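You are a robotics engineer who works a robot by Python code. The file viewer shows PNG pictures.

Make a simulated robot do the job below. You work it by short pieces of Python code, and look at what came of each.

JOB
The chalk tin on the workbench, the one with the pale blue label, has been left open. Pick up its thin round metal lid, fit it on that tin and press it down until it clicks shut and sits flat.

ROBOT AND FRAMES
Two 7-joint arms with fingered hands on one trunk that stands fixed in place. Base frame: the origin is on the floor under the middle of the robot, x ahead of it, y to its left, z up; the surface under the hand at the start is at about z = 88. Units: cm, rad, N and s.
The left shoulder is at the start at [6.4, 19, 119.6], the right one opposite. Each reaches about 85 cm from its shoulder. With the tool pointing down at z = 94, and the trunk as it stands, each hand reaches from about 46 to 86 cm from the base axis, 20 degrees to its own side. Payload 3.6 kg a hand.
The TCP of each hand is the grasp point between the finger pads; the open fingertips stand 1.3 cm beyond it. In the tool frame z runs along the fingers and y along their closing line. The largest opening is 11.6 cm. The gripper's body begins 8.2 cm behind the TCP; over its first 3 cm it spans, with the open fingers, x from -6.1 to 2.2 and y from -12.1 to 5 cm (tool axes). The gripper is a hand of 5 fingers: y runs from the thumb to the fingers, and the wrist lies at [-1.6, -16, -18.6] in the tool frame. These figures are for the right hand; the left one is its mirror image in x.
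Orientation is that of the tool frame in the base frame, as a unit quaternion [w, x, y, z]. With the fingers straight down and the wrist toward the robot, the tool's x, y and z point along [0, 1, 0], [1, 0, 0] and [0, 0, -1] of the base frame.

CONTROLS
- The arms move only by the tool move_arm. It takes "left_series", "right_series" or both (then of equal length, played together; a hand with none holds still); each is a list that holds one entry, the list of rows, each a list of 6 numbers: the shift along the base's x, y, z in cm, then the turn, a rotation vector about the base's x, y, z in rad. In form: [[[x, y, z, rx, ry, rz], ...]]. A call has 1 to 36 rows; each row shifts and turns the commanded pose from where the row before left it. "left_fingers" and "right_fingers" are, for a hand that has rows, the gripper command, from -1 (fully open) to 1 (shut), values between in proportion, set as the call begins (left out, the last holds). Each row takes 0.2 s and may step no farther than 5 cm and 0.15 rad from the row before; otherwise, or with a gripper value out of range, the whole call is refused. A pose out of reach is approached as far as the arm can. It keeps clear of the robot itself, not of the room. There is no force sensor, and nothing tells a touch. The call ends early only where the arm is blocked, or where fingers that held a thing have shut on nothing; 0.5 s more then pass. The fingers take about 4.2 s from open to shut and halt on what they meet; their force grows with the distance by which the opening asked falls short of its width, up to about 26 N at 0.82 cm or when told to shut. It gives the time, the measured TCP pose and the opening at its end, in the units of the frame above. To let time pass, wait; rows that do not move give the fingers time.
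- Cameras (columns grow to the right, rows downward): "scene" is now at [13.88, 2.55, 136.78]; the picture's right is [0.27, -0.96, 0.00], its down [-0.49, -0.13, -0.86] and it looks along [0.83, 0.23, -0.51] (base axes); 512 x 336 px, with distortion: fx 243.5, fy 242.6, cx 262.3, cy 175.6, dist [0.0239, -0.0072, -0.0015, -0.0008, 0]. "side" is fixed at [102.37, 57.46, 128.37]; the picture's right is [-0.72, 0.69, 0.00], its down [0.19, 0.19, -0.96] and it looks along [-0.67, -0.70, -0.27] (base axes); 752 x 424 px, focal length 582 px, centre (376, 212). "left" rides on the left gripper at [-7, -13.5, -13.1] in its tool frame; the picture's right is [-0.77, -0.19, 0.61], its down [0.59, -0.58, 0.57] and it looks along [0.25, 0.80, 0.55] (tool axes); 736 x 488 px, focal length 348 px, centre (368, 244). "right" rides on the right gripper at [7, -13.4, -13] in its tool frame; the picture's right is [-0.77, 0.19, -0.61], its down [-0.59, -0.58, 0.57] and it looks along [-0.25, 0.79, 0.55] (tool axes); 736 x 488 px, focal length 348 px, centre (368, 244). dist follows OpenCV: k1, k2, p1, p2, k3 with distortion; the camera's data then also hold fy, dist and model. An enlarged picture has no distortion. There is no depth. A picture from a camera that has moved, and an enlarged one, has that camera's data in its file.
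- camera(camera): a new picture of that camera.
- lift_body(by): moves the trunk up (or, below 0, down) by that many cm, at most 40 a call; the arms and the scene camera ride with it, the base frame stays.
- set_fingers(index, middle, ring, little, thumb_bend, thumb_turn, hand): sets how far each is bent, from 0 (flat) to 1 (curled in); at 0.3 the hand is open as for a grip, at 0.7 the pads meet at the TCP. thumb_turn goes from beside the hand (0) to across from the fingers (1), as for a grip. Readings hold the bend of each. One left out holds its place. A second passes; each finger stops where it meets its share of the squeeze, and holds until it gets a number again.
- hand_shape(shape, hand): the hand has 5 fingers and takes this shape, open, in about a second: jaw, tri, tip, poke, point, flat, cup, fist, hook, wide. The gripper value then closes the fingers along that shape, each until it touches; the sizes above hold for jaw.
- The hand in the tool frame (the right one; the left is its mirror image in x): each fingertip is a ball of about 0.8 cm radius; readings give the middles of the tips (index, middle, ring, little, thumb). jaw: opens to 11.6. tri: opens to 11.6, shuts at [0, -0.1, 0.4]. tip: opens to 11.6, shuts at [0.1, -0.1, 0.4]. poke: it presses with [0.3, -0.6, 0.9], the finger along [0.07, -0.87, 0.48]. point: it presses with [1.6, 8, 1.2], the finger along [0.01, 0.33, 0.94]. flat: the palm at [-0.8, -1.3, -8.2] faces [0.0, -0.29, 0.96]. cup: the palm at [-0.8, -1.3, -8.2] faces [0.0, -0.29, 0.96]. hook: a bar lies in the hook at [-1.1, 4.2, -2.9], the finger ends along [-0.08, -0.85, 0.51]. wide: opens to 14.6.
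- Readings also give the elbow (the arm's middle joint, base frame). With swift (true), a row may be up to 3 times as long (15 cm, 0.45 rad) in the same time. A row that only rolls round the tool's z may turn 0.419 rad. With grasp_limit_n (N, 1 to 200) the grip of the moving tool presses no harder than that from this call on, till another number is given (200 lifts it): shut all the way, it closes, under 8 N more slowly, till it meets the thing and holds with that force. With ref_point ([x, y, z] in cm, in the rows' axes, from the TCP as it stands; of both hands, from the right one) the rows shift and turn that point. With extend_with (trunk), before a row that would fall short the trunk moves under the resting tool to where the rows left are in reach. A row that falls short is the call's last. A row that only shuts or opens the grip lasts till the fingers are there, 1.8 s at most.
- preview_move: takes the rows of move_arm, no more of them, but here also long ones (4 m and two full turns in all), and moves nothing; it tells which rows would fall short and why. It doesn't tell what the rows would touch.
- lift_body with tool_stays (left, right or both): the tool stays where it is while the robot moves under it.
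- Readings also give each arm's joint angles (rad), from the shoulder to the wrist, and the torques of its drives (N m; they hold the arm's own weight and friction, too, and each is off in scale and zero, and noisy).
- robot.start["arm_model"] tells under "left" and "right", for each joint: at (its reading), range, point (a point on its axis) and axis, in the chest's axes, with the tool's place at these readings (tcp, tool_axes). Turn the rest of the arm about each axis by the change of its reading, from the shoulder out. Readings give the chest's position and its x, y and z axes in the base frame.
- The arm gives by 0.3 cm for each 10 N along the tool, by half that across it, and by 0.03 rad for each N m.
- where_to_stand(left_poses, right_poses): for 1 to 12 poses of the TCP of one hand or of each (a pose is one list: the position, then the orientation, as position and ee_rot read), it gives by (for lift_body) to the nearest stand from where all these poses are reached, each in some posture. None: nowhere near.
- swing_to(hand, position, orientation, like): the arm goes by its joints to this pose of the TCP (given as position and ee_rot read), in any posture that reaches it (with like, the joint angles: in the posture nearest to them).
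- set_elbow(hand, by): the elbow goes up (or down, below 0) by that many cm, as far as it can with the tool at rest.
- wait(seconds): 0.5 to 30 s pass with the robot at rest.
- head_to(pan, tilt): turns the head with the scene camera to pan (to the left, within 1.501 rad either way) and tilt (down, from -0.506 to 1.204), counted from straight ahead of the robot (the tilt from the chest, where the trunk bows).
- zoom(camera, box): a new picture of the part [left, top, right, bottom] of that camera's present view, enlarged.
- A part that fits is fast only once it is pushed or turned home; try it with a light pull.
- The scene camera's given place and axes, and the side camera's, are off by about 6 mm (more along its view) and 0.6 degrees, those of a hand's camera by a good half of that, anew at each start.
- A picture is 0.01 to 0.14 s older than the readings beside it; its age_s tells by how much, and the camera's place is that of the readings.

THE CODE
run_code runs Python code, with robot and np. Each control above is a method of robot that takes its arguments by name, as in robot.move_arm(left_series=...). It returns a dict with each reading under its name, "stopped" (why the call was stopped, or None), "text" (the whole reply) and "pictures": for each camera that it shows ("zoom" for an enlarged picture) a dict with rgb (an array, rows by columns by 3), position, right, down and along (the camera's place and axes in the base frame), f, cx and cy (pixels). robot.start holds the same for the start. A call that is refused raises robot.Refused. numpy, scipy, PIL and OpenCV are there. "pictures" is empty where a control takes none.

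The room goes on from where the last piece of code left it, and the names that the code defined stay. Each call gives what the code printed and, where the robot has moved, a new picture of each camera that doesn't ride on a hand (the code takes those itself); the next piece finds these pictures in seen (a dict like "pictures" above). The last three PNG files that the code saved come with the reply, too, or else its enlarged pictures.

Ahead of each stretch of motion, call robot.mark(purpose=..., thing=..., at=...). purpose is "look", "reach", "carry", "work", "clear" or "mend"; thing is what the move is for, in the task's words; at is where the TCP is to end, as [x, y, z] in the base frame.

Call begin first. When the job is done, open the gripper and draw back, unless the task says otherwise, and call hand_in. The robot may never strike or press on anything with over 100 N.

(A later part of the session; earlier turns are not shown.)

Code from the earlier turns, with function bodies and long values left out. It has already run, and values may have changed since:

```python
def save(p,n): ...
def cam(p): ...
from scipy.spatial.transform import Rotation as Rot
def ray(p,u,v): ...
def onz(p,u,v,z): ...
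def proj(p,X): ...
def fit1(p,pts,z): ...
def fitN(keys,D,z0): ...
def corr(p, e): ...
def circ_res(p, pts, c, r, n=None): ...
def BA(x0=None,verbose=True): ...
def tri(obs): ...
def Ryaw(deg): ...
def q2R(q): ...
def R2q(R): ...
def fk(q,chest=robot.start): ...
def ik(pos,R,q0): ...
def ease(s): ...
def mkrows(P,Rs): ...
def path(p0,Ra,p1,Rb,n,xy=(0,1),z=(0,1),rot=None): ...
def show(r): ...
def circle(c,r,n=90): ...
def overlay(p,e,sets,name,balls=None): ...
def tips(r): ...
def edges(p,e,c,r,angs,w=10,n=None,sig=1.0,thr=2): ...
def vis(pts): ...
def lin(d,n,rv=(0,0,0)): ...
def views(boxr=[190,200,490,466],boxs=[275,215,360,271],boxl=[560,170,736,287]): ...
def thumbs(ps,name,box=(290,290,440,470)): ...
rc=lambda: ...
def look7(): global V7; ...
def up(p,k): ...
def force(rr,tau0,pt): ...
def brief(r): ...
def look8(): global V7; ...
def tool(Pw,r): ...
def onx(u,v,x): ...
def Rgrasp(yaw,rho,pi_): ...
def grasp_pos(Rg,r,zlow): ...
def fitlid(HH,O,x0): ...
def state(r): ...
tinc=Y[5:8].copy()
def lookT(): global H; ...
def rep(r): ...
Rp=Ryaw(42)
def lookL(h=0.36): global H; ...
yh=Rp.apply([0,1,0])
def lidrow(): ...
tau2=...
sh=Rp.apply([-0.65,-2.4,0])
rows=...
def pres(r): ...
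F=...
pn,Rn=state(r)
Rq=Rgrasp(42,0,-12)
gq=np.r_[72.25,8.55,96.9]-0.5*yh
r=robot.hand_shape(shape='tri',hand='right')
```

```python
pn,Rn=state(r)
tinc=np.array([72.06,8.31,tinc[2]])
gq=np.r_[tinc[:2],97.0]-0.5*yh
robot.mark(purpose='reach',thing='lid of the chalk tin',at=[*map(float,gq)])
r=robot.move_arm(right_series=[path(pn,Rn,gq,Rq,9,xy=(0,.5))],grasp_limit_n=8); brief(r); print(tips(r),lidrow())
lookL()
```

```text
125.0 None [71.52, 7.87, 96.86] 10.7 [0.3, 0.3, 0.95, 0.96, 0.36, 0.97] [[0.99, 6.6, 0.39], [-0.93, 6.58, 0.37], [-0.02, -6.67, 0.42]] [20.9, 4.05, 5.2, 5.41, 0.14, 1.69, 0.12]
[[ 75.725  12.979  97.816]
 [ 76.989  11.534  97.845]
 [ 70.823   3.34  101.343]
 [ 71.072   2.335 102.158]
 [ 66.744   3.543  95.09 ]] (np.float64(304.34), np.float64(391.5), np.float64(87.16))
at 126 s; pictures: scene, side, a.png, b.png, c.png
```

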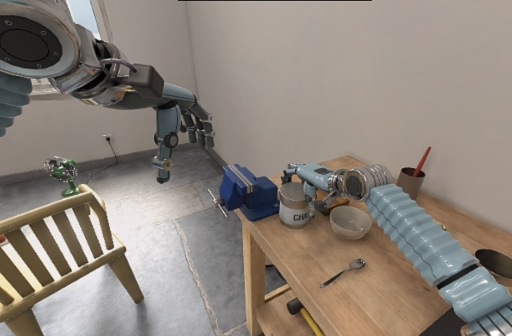

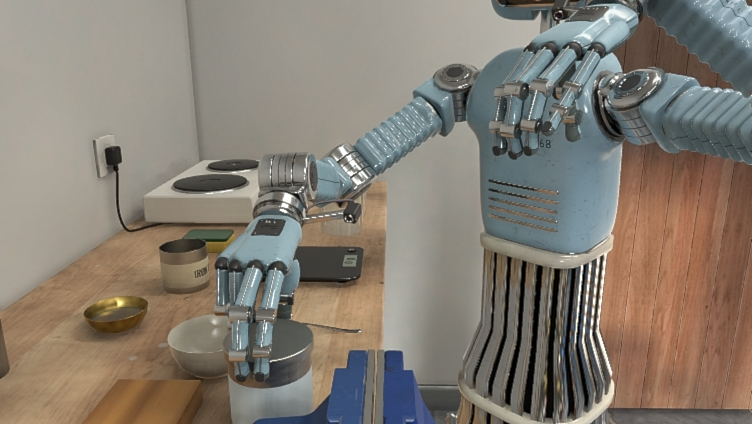

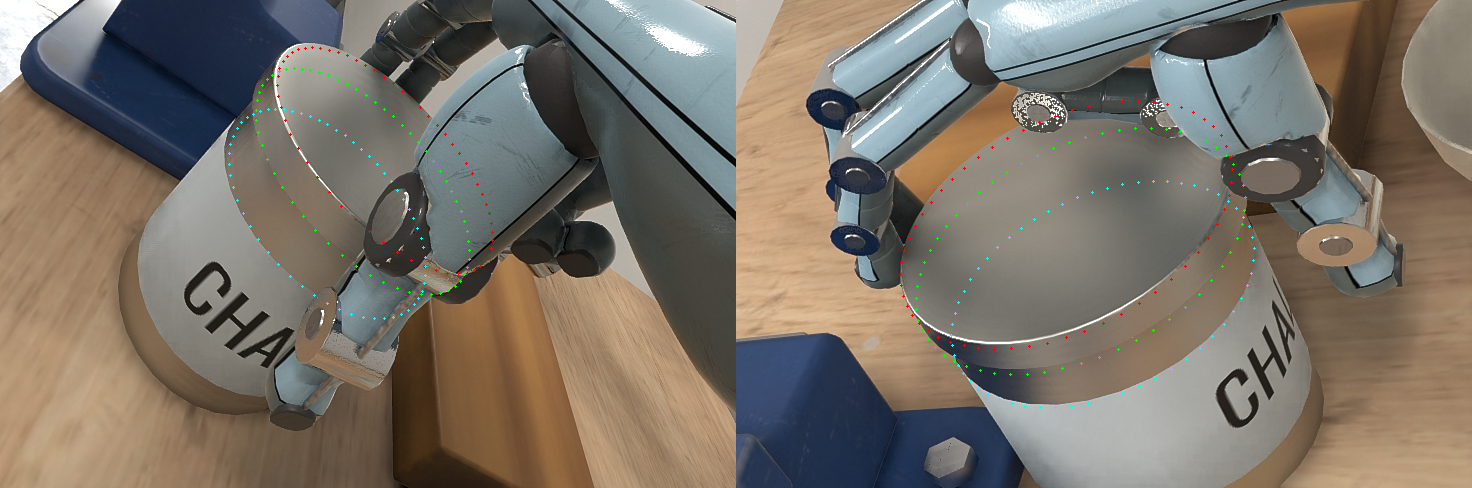

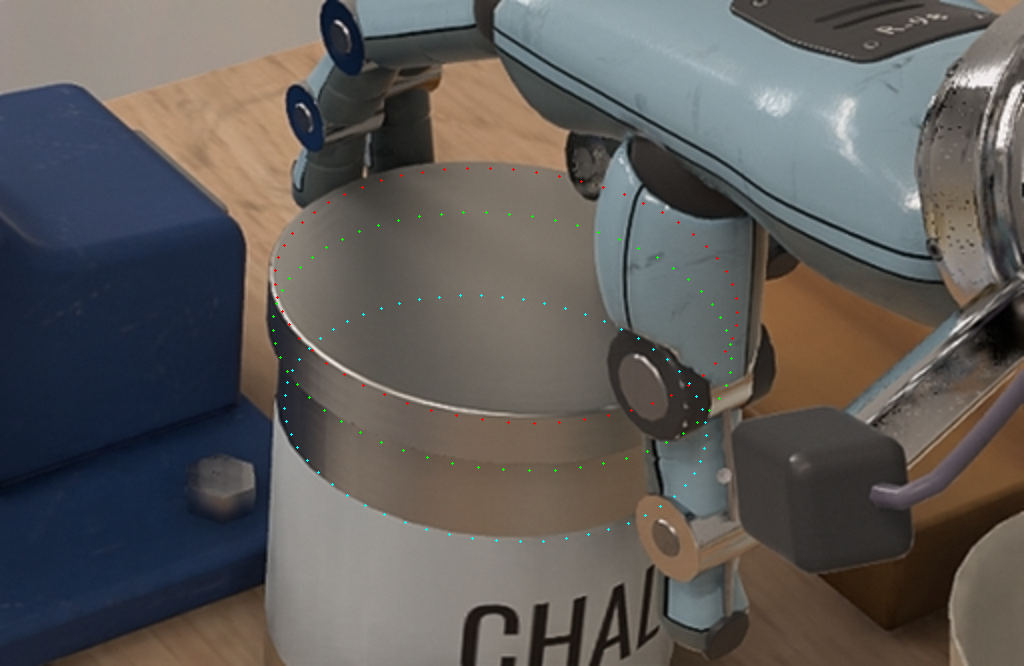

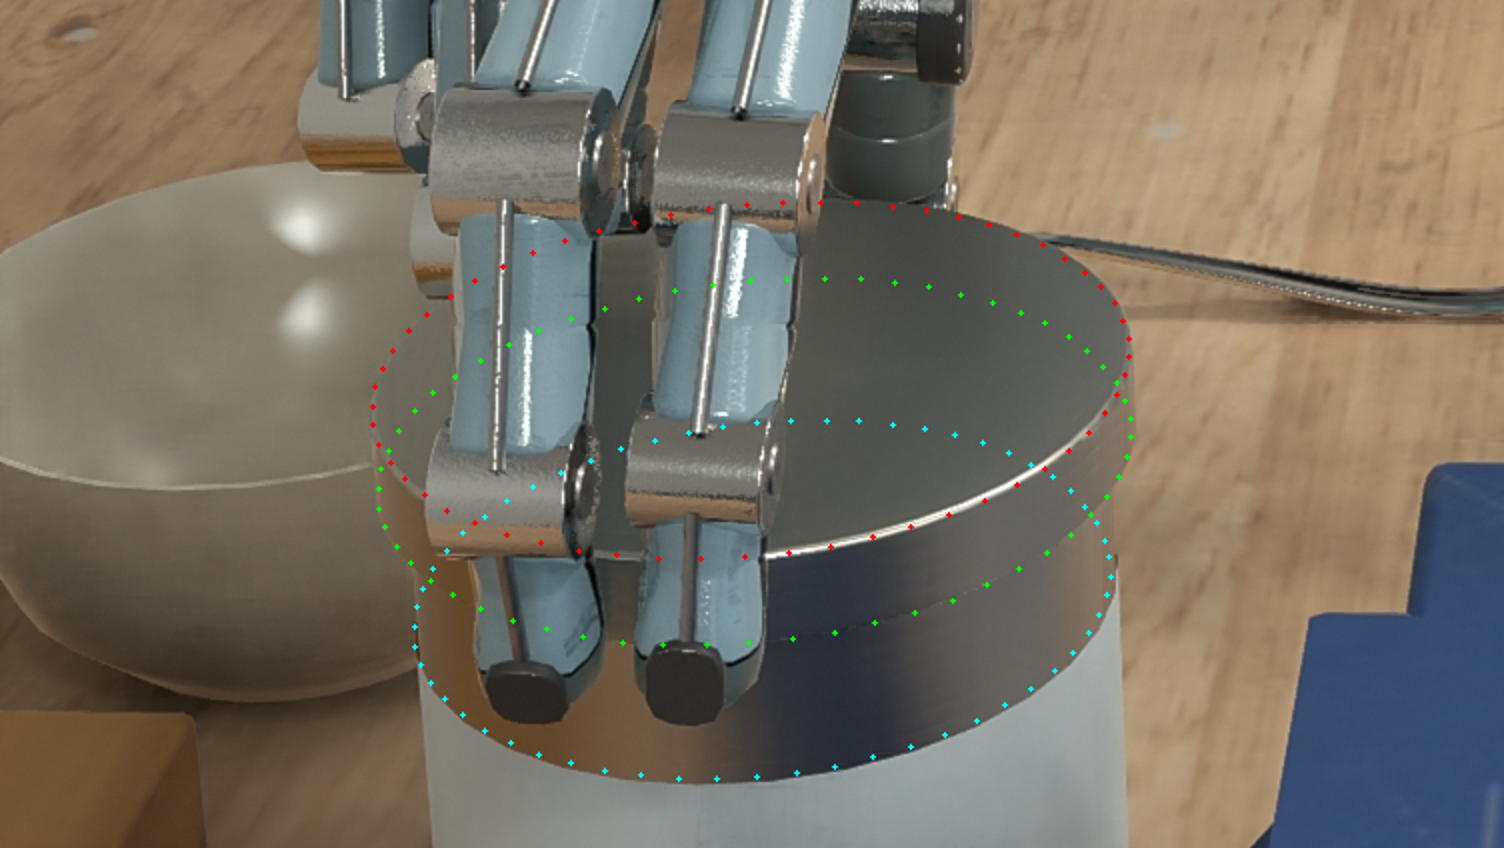

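```python
robot.mark(purpose='work',thing='lid of the chalk tin',at=[71.7,8.05,97.5])
def rows2():
    p=robot.zoom(camera='side',box=[178,295,358,396])['pictures']['zoom']; im=np.asarray(p['rgb']).astype(float).mean(2)
    col=im[215:300,435:445].mean(1); w=np.clip(col-(col.max()+np.median(col))/2,0,None); a=215+(w*np.arange(len(w))).sum()/w.sum()
    col=np.diff(im[330:415,435:445].mean(1)); w=np.clip(col-col.max()/3,0,None); b=330.5+(w*np.arange(len(w))).sum()/w.sum()
    return float(round(a,1)),float(round(b,1)),float(round(b-a,1))
print(rows2())
r=robot.move_arm(right_series=[lin(0.27*yh,3)+[[0]*6]*4],right_fingers=-0.5); brief(r); print(rows2())
r=robot.move_arm(right_series=[lin([0,0,0.7],5)]); brief(r); print(rows2())
lookL()
```

```text
(266.5, 379.7, 113.3)
128.2 None [71.77, 7.95, 96.89] 9.59 [0.37, 0.37, 1.0, 1.0, 0.36, 0.98] [[0.92, 5.58, 0.38], [-0.99, 5.52, 0.43], [-0.03, -5.93, 0.63]] [21.46, 3.69, 4.74, 4.83, 0.17, 1.69, 0.02]
(261.0, 373.4, 112.4)
129.7 None [71.77, 8.21, 97.47] 9.59 [0.37, 0.37, 1.0, 1.0, 0.36, 0.98] [[0.92, 5.58, 0.38], [-0.99, 5.52, 0.43], [0.03, -5.72, 0.58]] [20.77, 3.71, 5.12, 5.76, 0.09, 1.66, 0.04]
(234.6, 348.1, 113.5)
at 130 s; pictures: scene, side, a.png, b.png, c.png
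```

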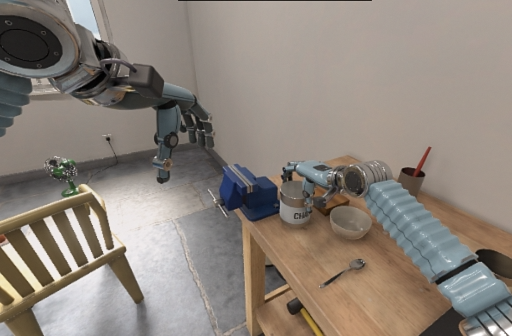

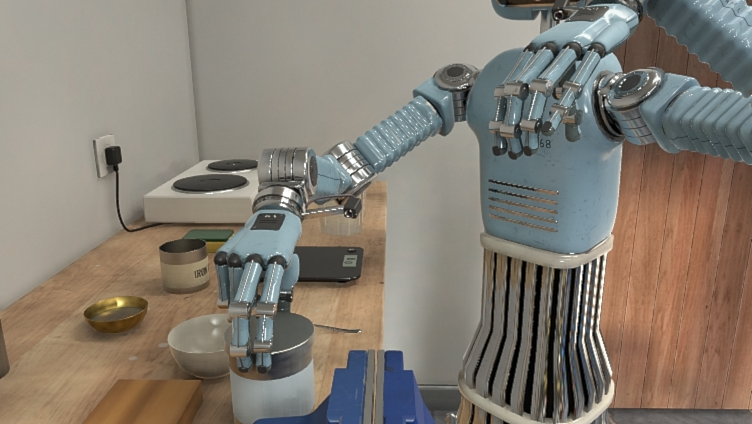

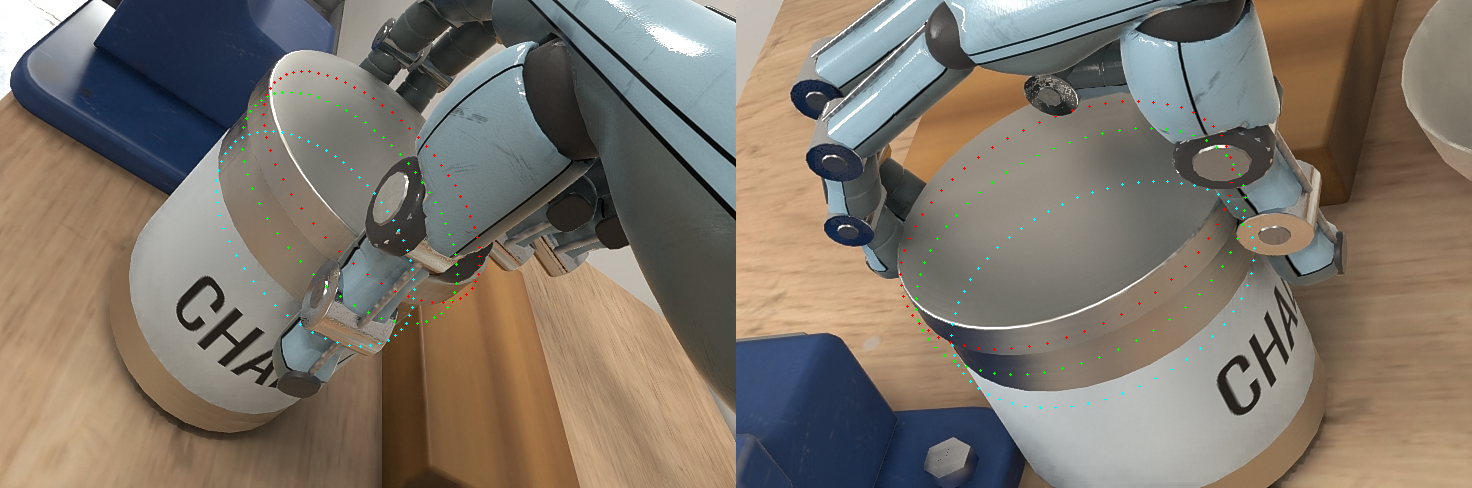

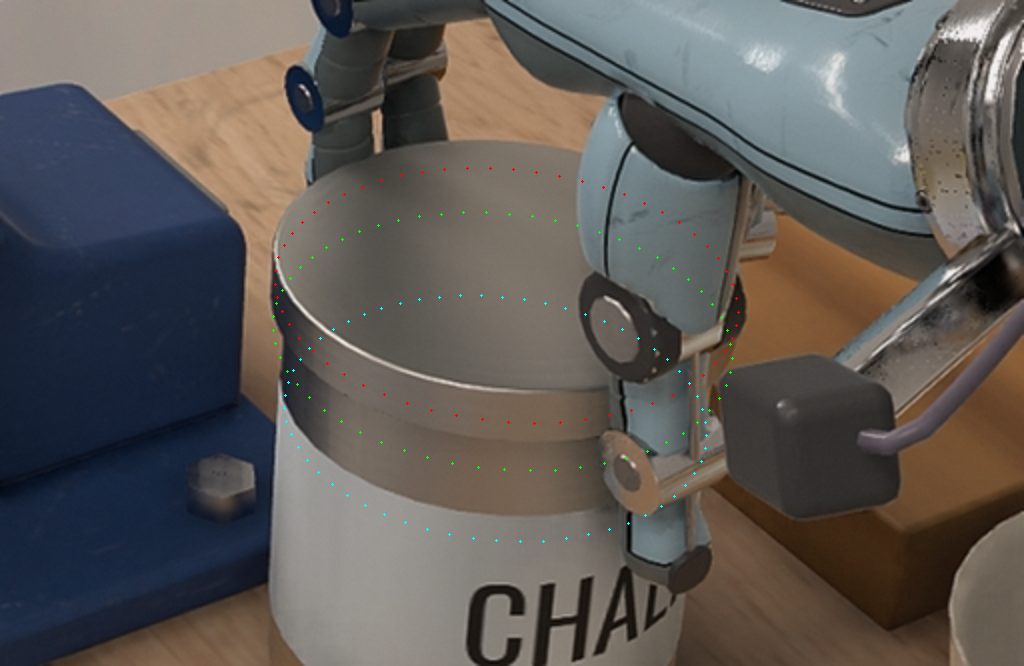

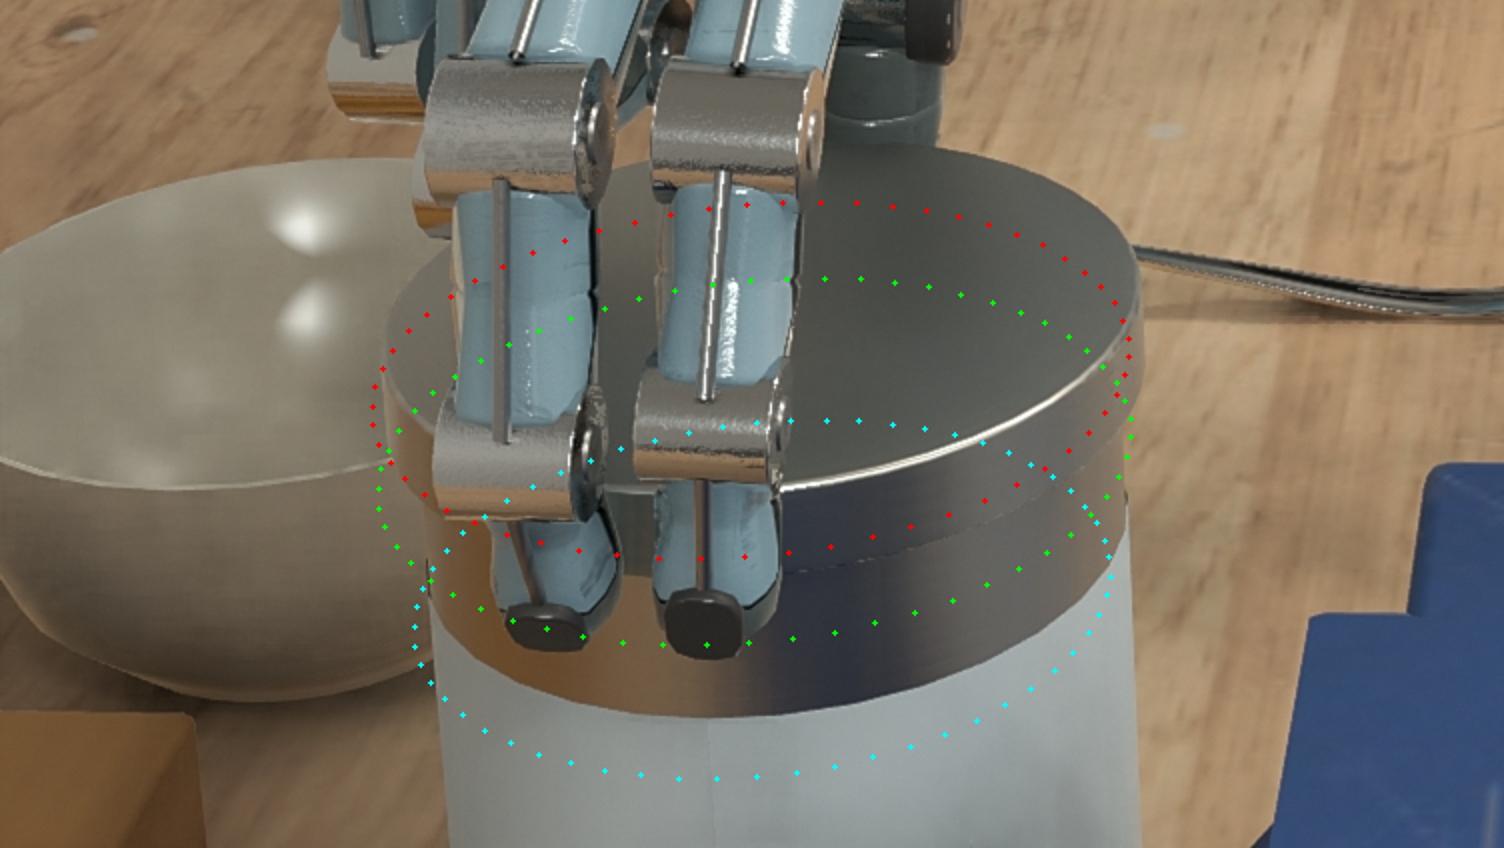

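```python
pn,Rn=state(r)
robot.mark(purpose='work',thing='lid of the chalk tin',at=[*map(float,pn-[0,0,.75])])
r=robot.move_arm(right_series=[lin([0,0,-0.8],5)]); brief(r); print(rows2())
end=np.array([56,-8,113.])
robot.mark(purpose='clear',thing='lid of the chalk tin',at=[*map(float,end)])
r=robot.move_arm(right_series=[[[0]*6]],right_fingers=-1,grasp_limit_n=200); brief(r); print(rows2())
ft=np.array(r['right_fingertips'])
if ft[0,1]-ft[4,1]>12.8:
    pn,Rn=state(r)
    S=np.linspace(0,1,19); P=[];Rs=[]; rv=(Ryaw(25)*Rn.inv()).as_rotvec()
    for s in S:
        k=ease((s-.33)/.67); P.append(pn+(end-pn)*np.array([k,k,ease(s/.8)])); Rs.append(Rot.from_rotvec(rv*k)*Rn)
    r=robot.move_arm(right_series=[mkrows(P,Rs)]); brief(r); print(rows2(),lidrow())
a=robot.zoom(camera='scene',box=[260,170,390,280])['pictures']['zoom']; save(up(a,2),'a.png')
b=robot.zoom(camera='side',box=[200,300,390,424])['pictures']['zoom']; save(b,'b.png')
save(robot.camera(camera='left')['pictures']['left'],'c.png')
```

```text
131.0 None [71.68, 8.17, 96.88] 9.59 [0.37, 0.37, 1.0, 1.0, 0.36, 0.98] [[0.92, 5.58, 0.38], [-0.99, 5.52, 0.43], [0.03, -5.72, 0.58]] [20.27, 3.68, 4.84, 4.97, 0.14, 1.63, 0.02]
(260.8, 373.3, 112.5)
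132.8 None [71.72, 8.19, 96.84] 11.61 [0.3, 0.3, 0.95, 0.96, 0.3, 0.97] [[1.01, 6.66, 0.46], [-1.01, 6.58, 0.41], [-0.01, -6.7, 0.36]] [20.85, 3.31, 4.49, 4.92, 0.21, 1.66, -0.05]
(265.3, 378.3, 113.0)
136.8 None [56.17, -8.2, 113.01] 11.61 [0.3, 0.3, 0.95, 0.96, 0.3, 0.97] [[1.01, 6.66, 0.46], [-1.01, 6.58, 0.41], [-0.01, -6.7, 0.36]] [16.61, 4.92, 5.33, 0.5, -0.57, 1.19, -0.06]
(265.2, 378.3, 113.1) (np.float64(277.68), np.float64(389.39), np.float64(111.71))
at 137 s; pictures: scene, side, a.png, b.png, c.png
```

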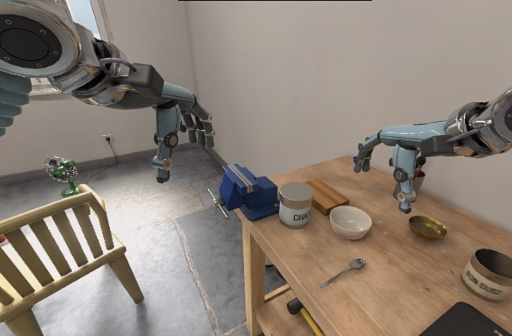

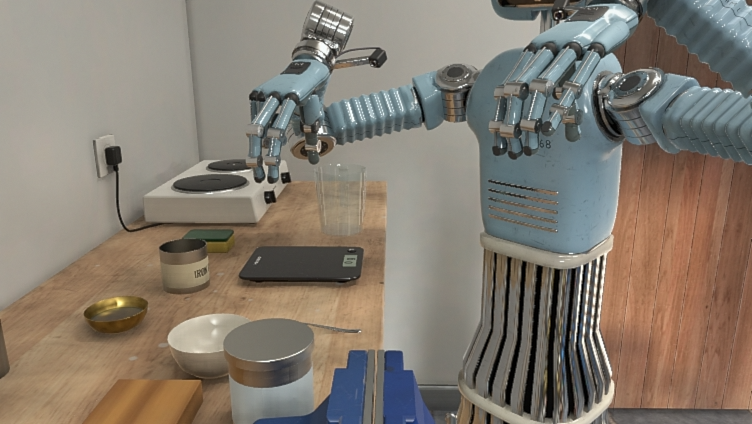

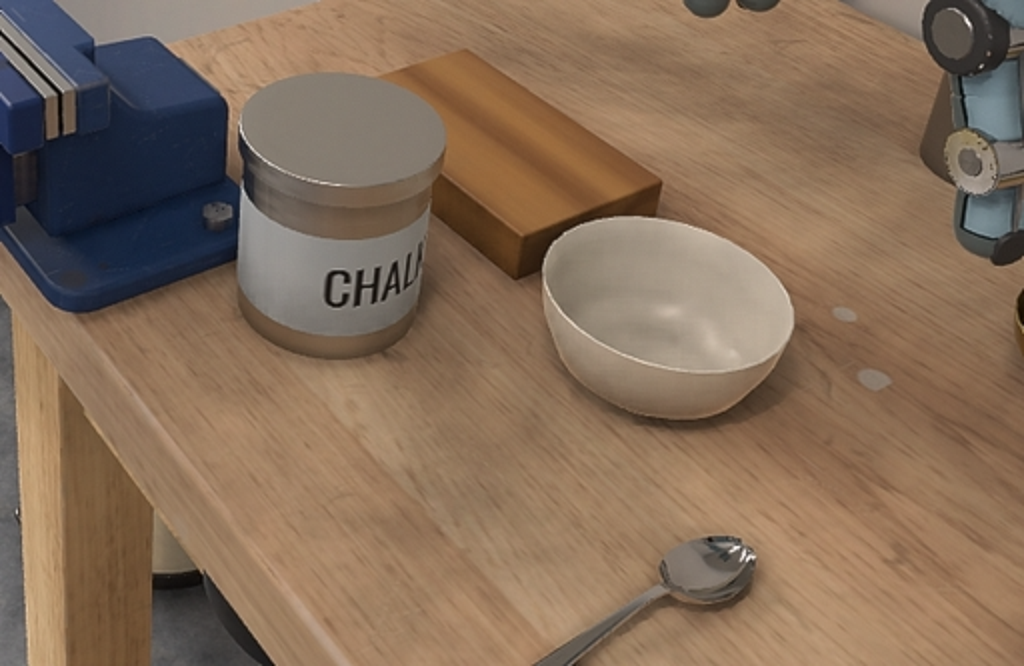

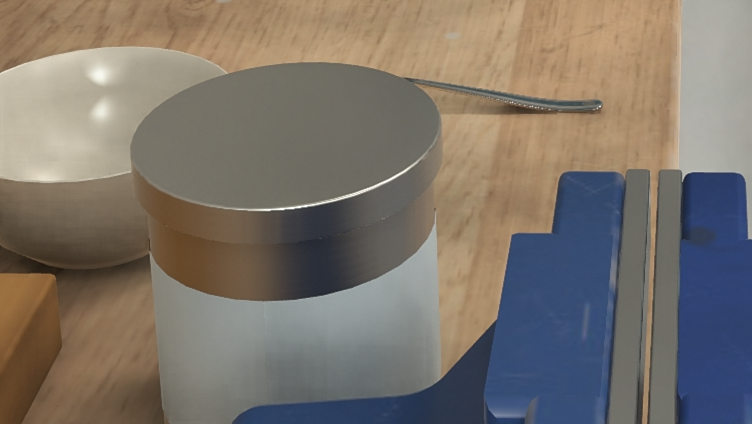

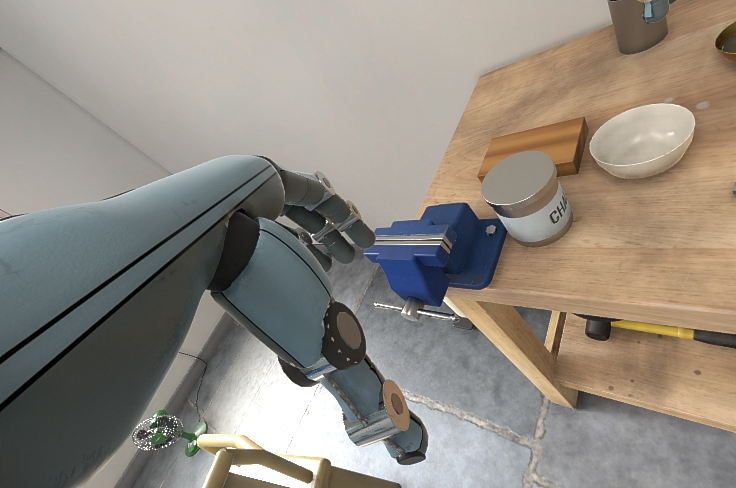

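Request:
hand_in()

```text
Handed in.
```

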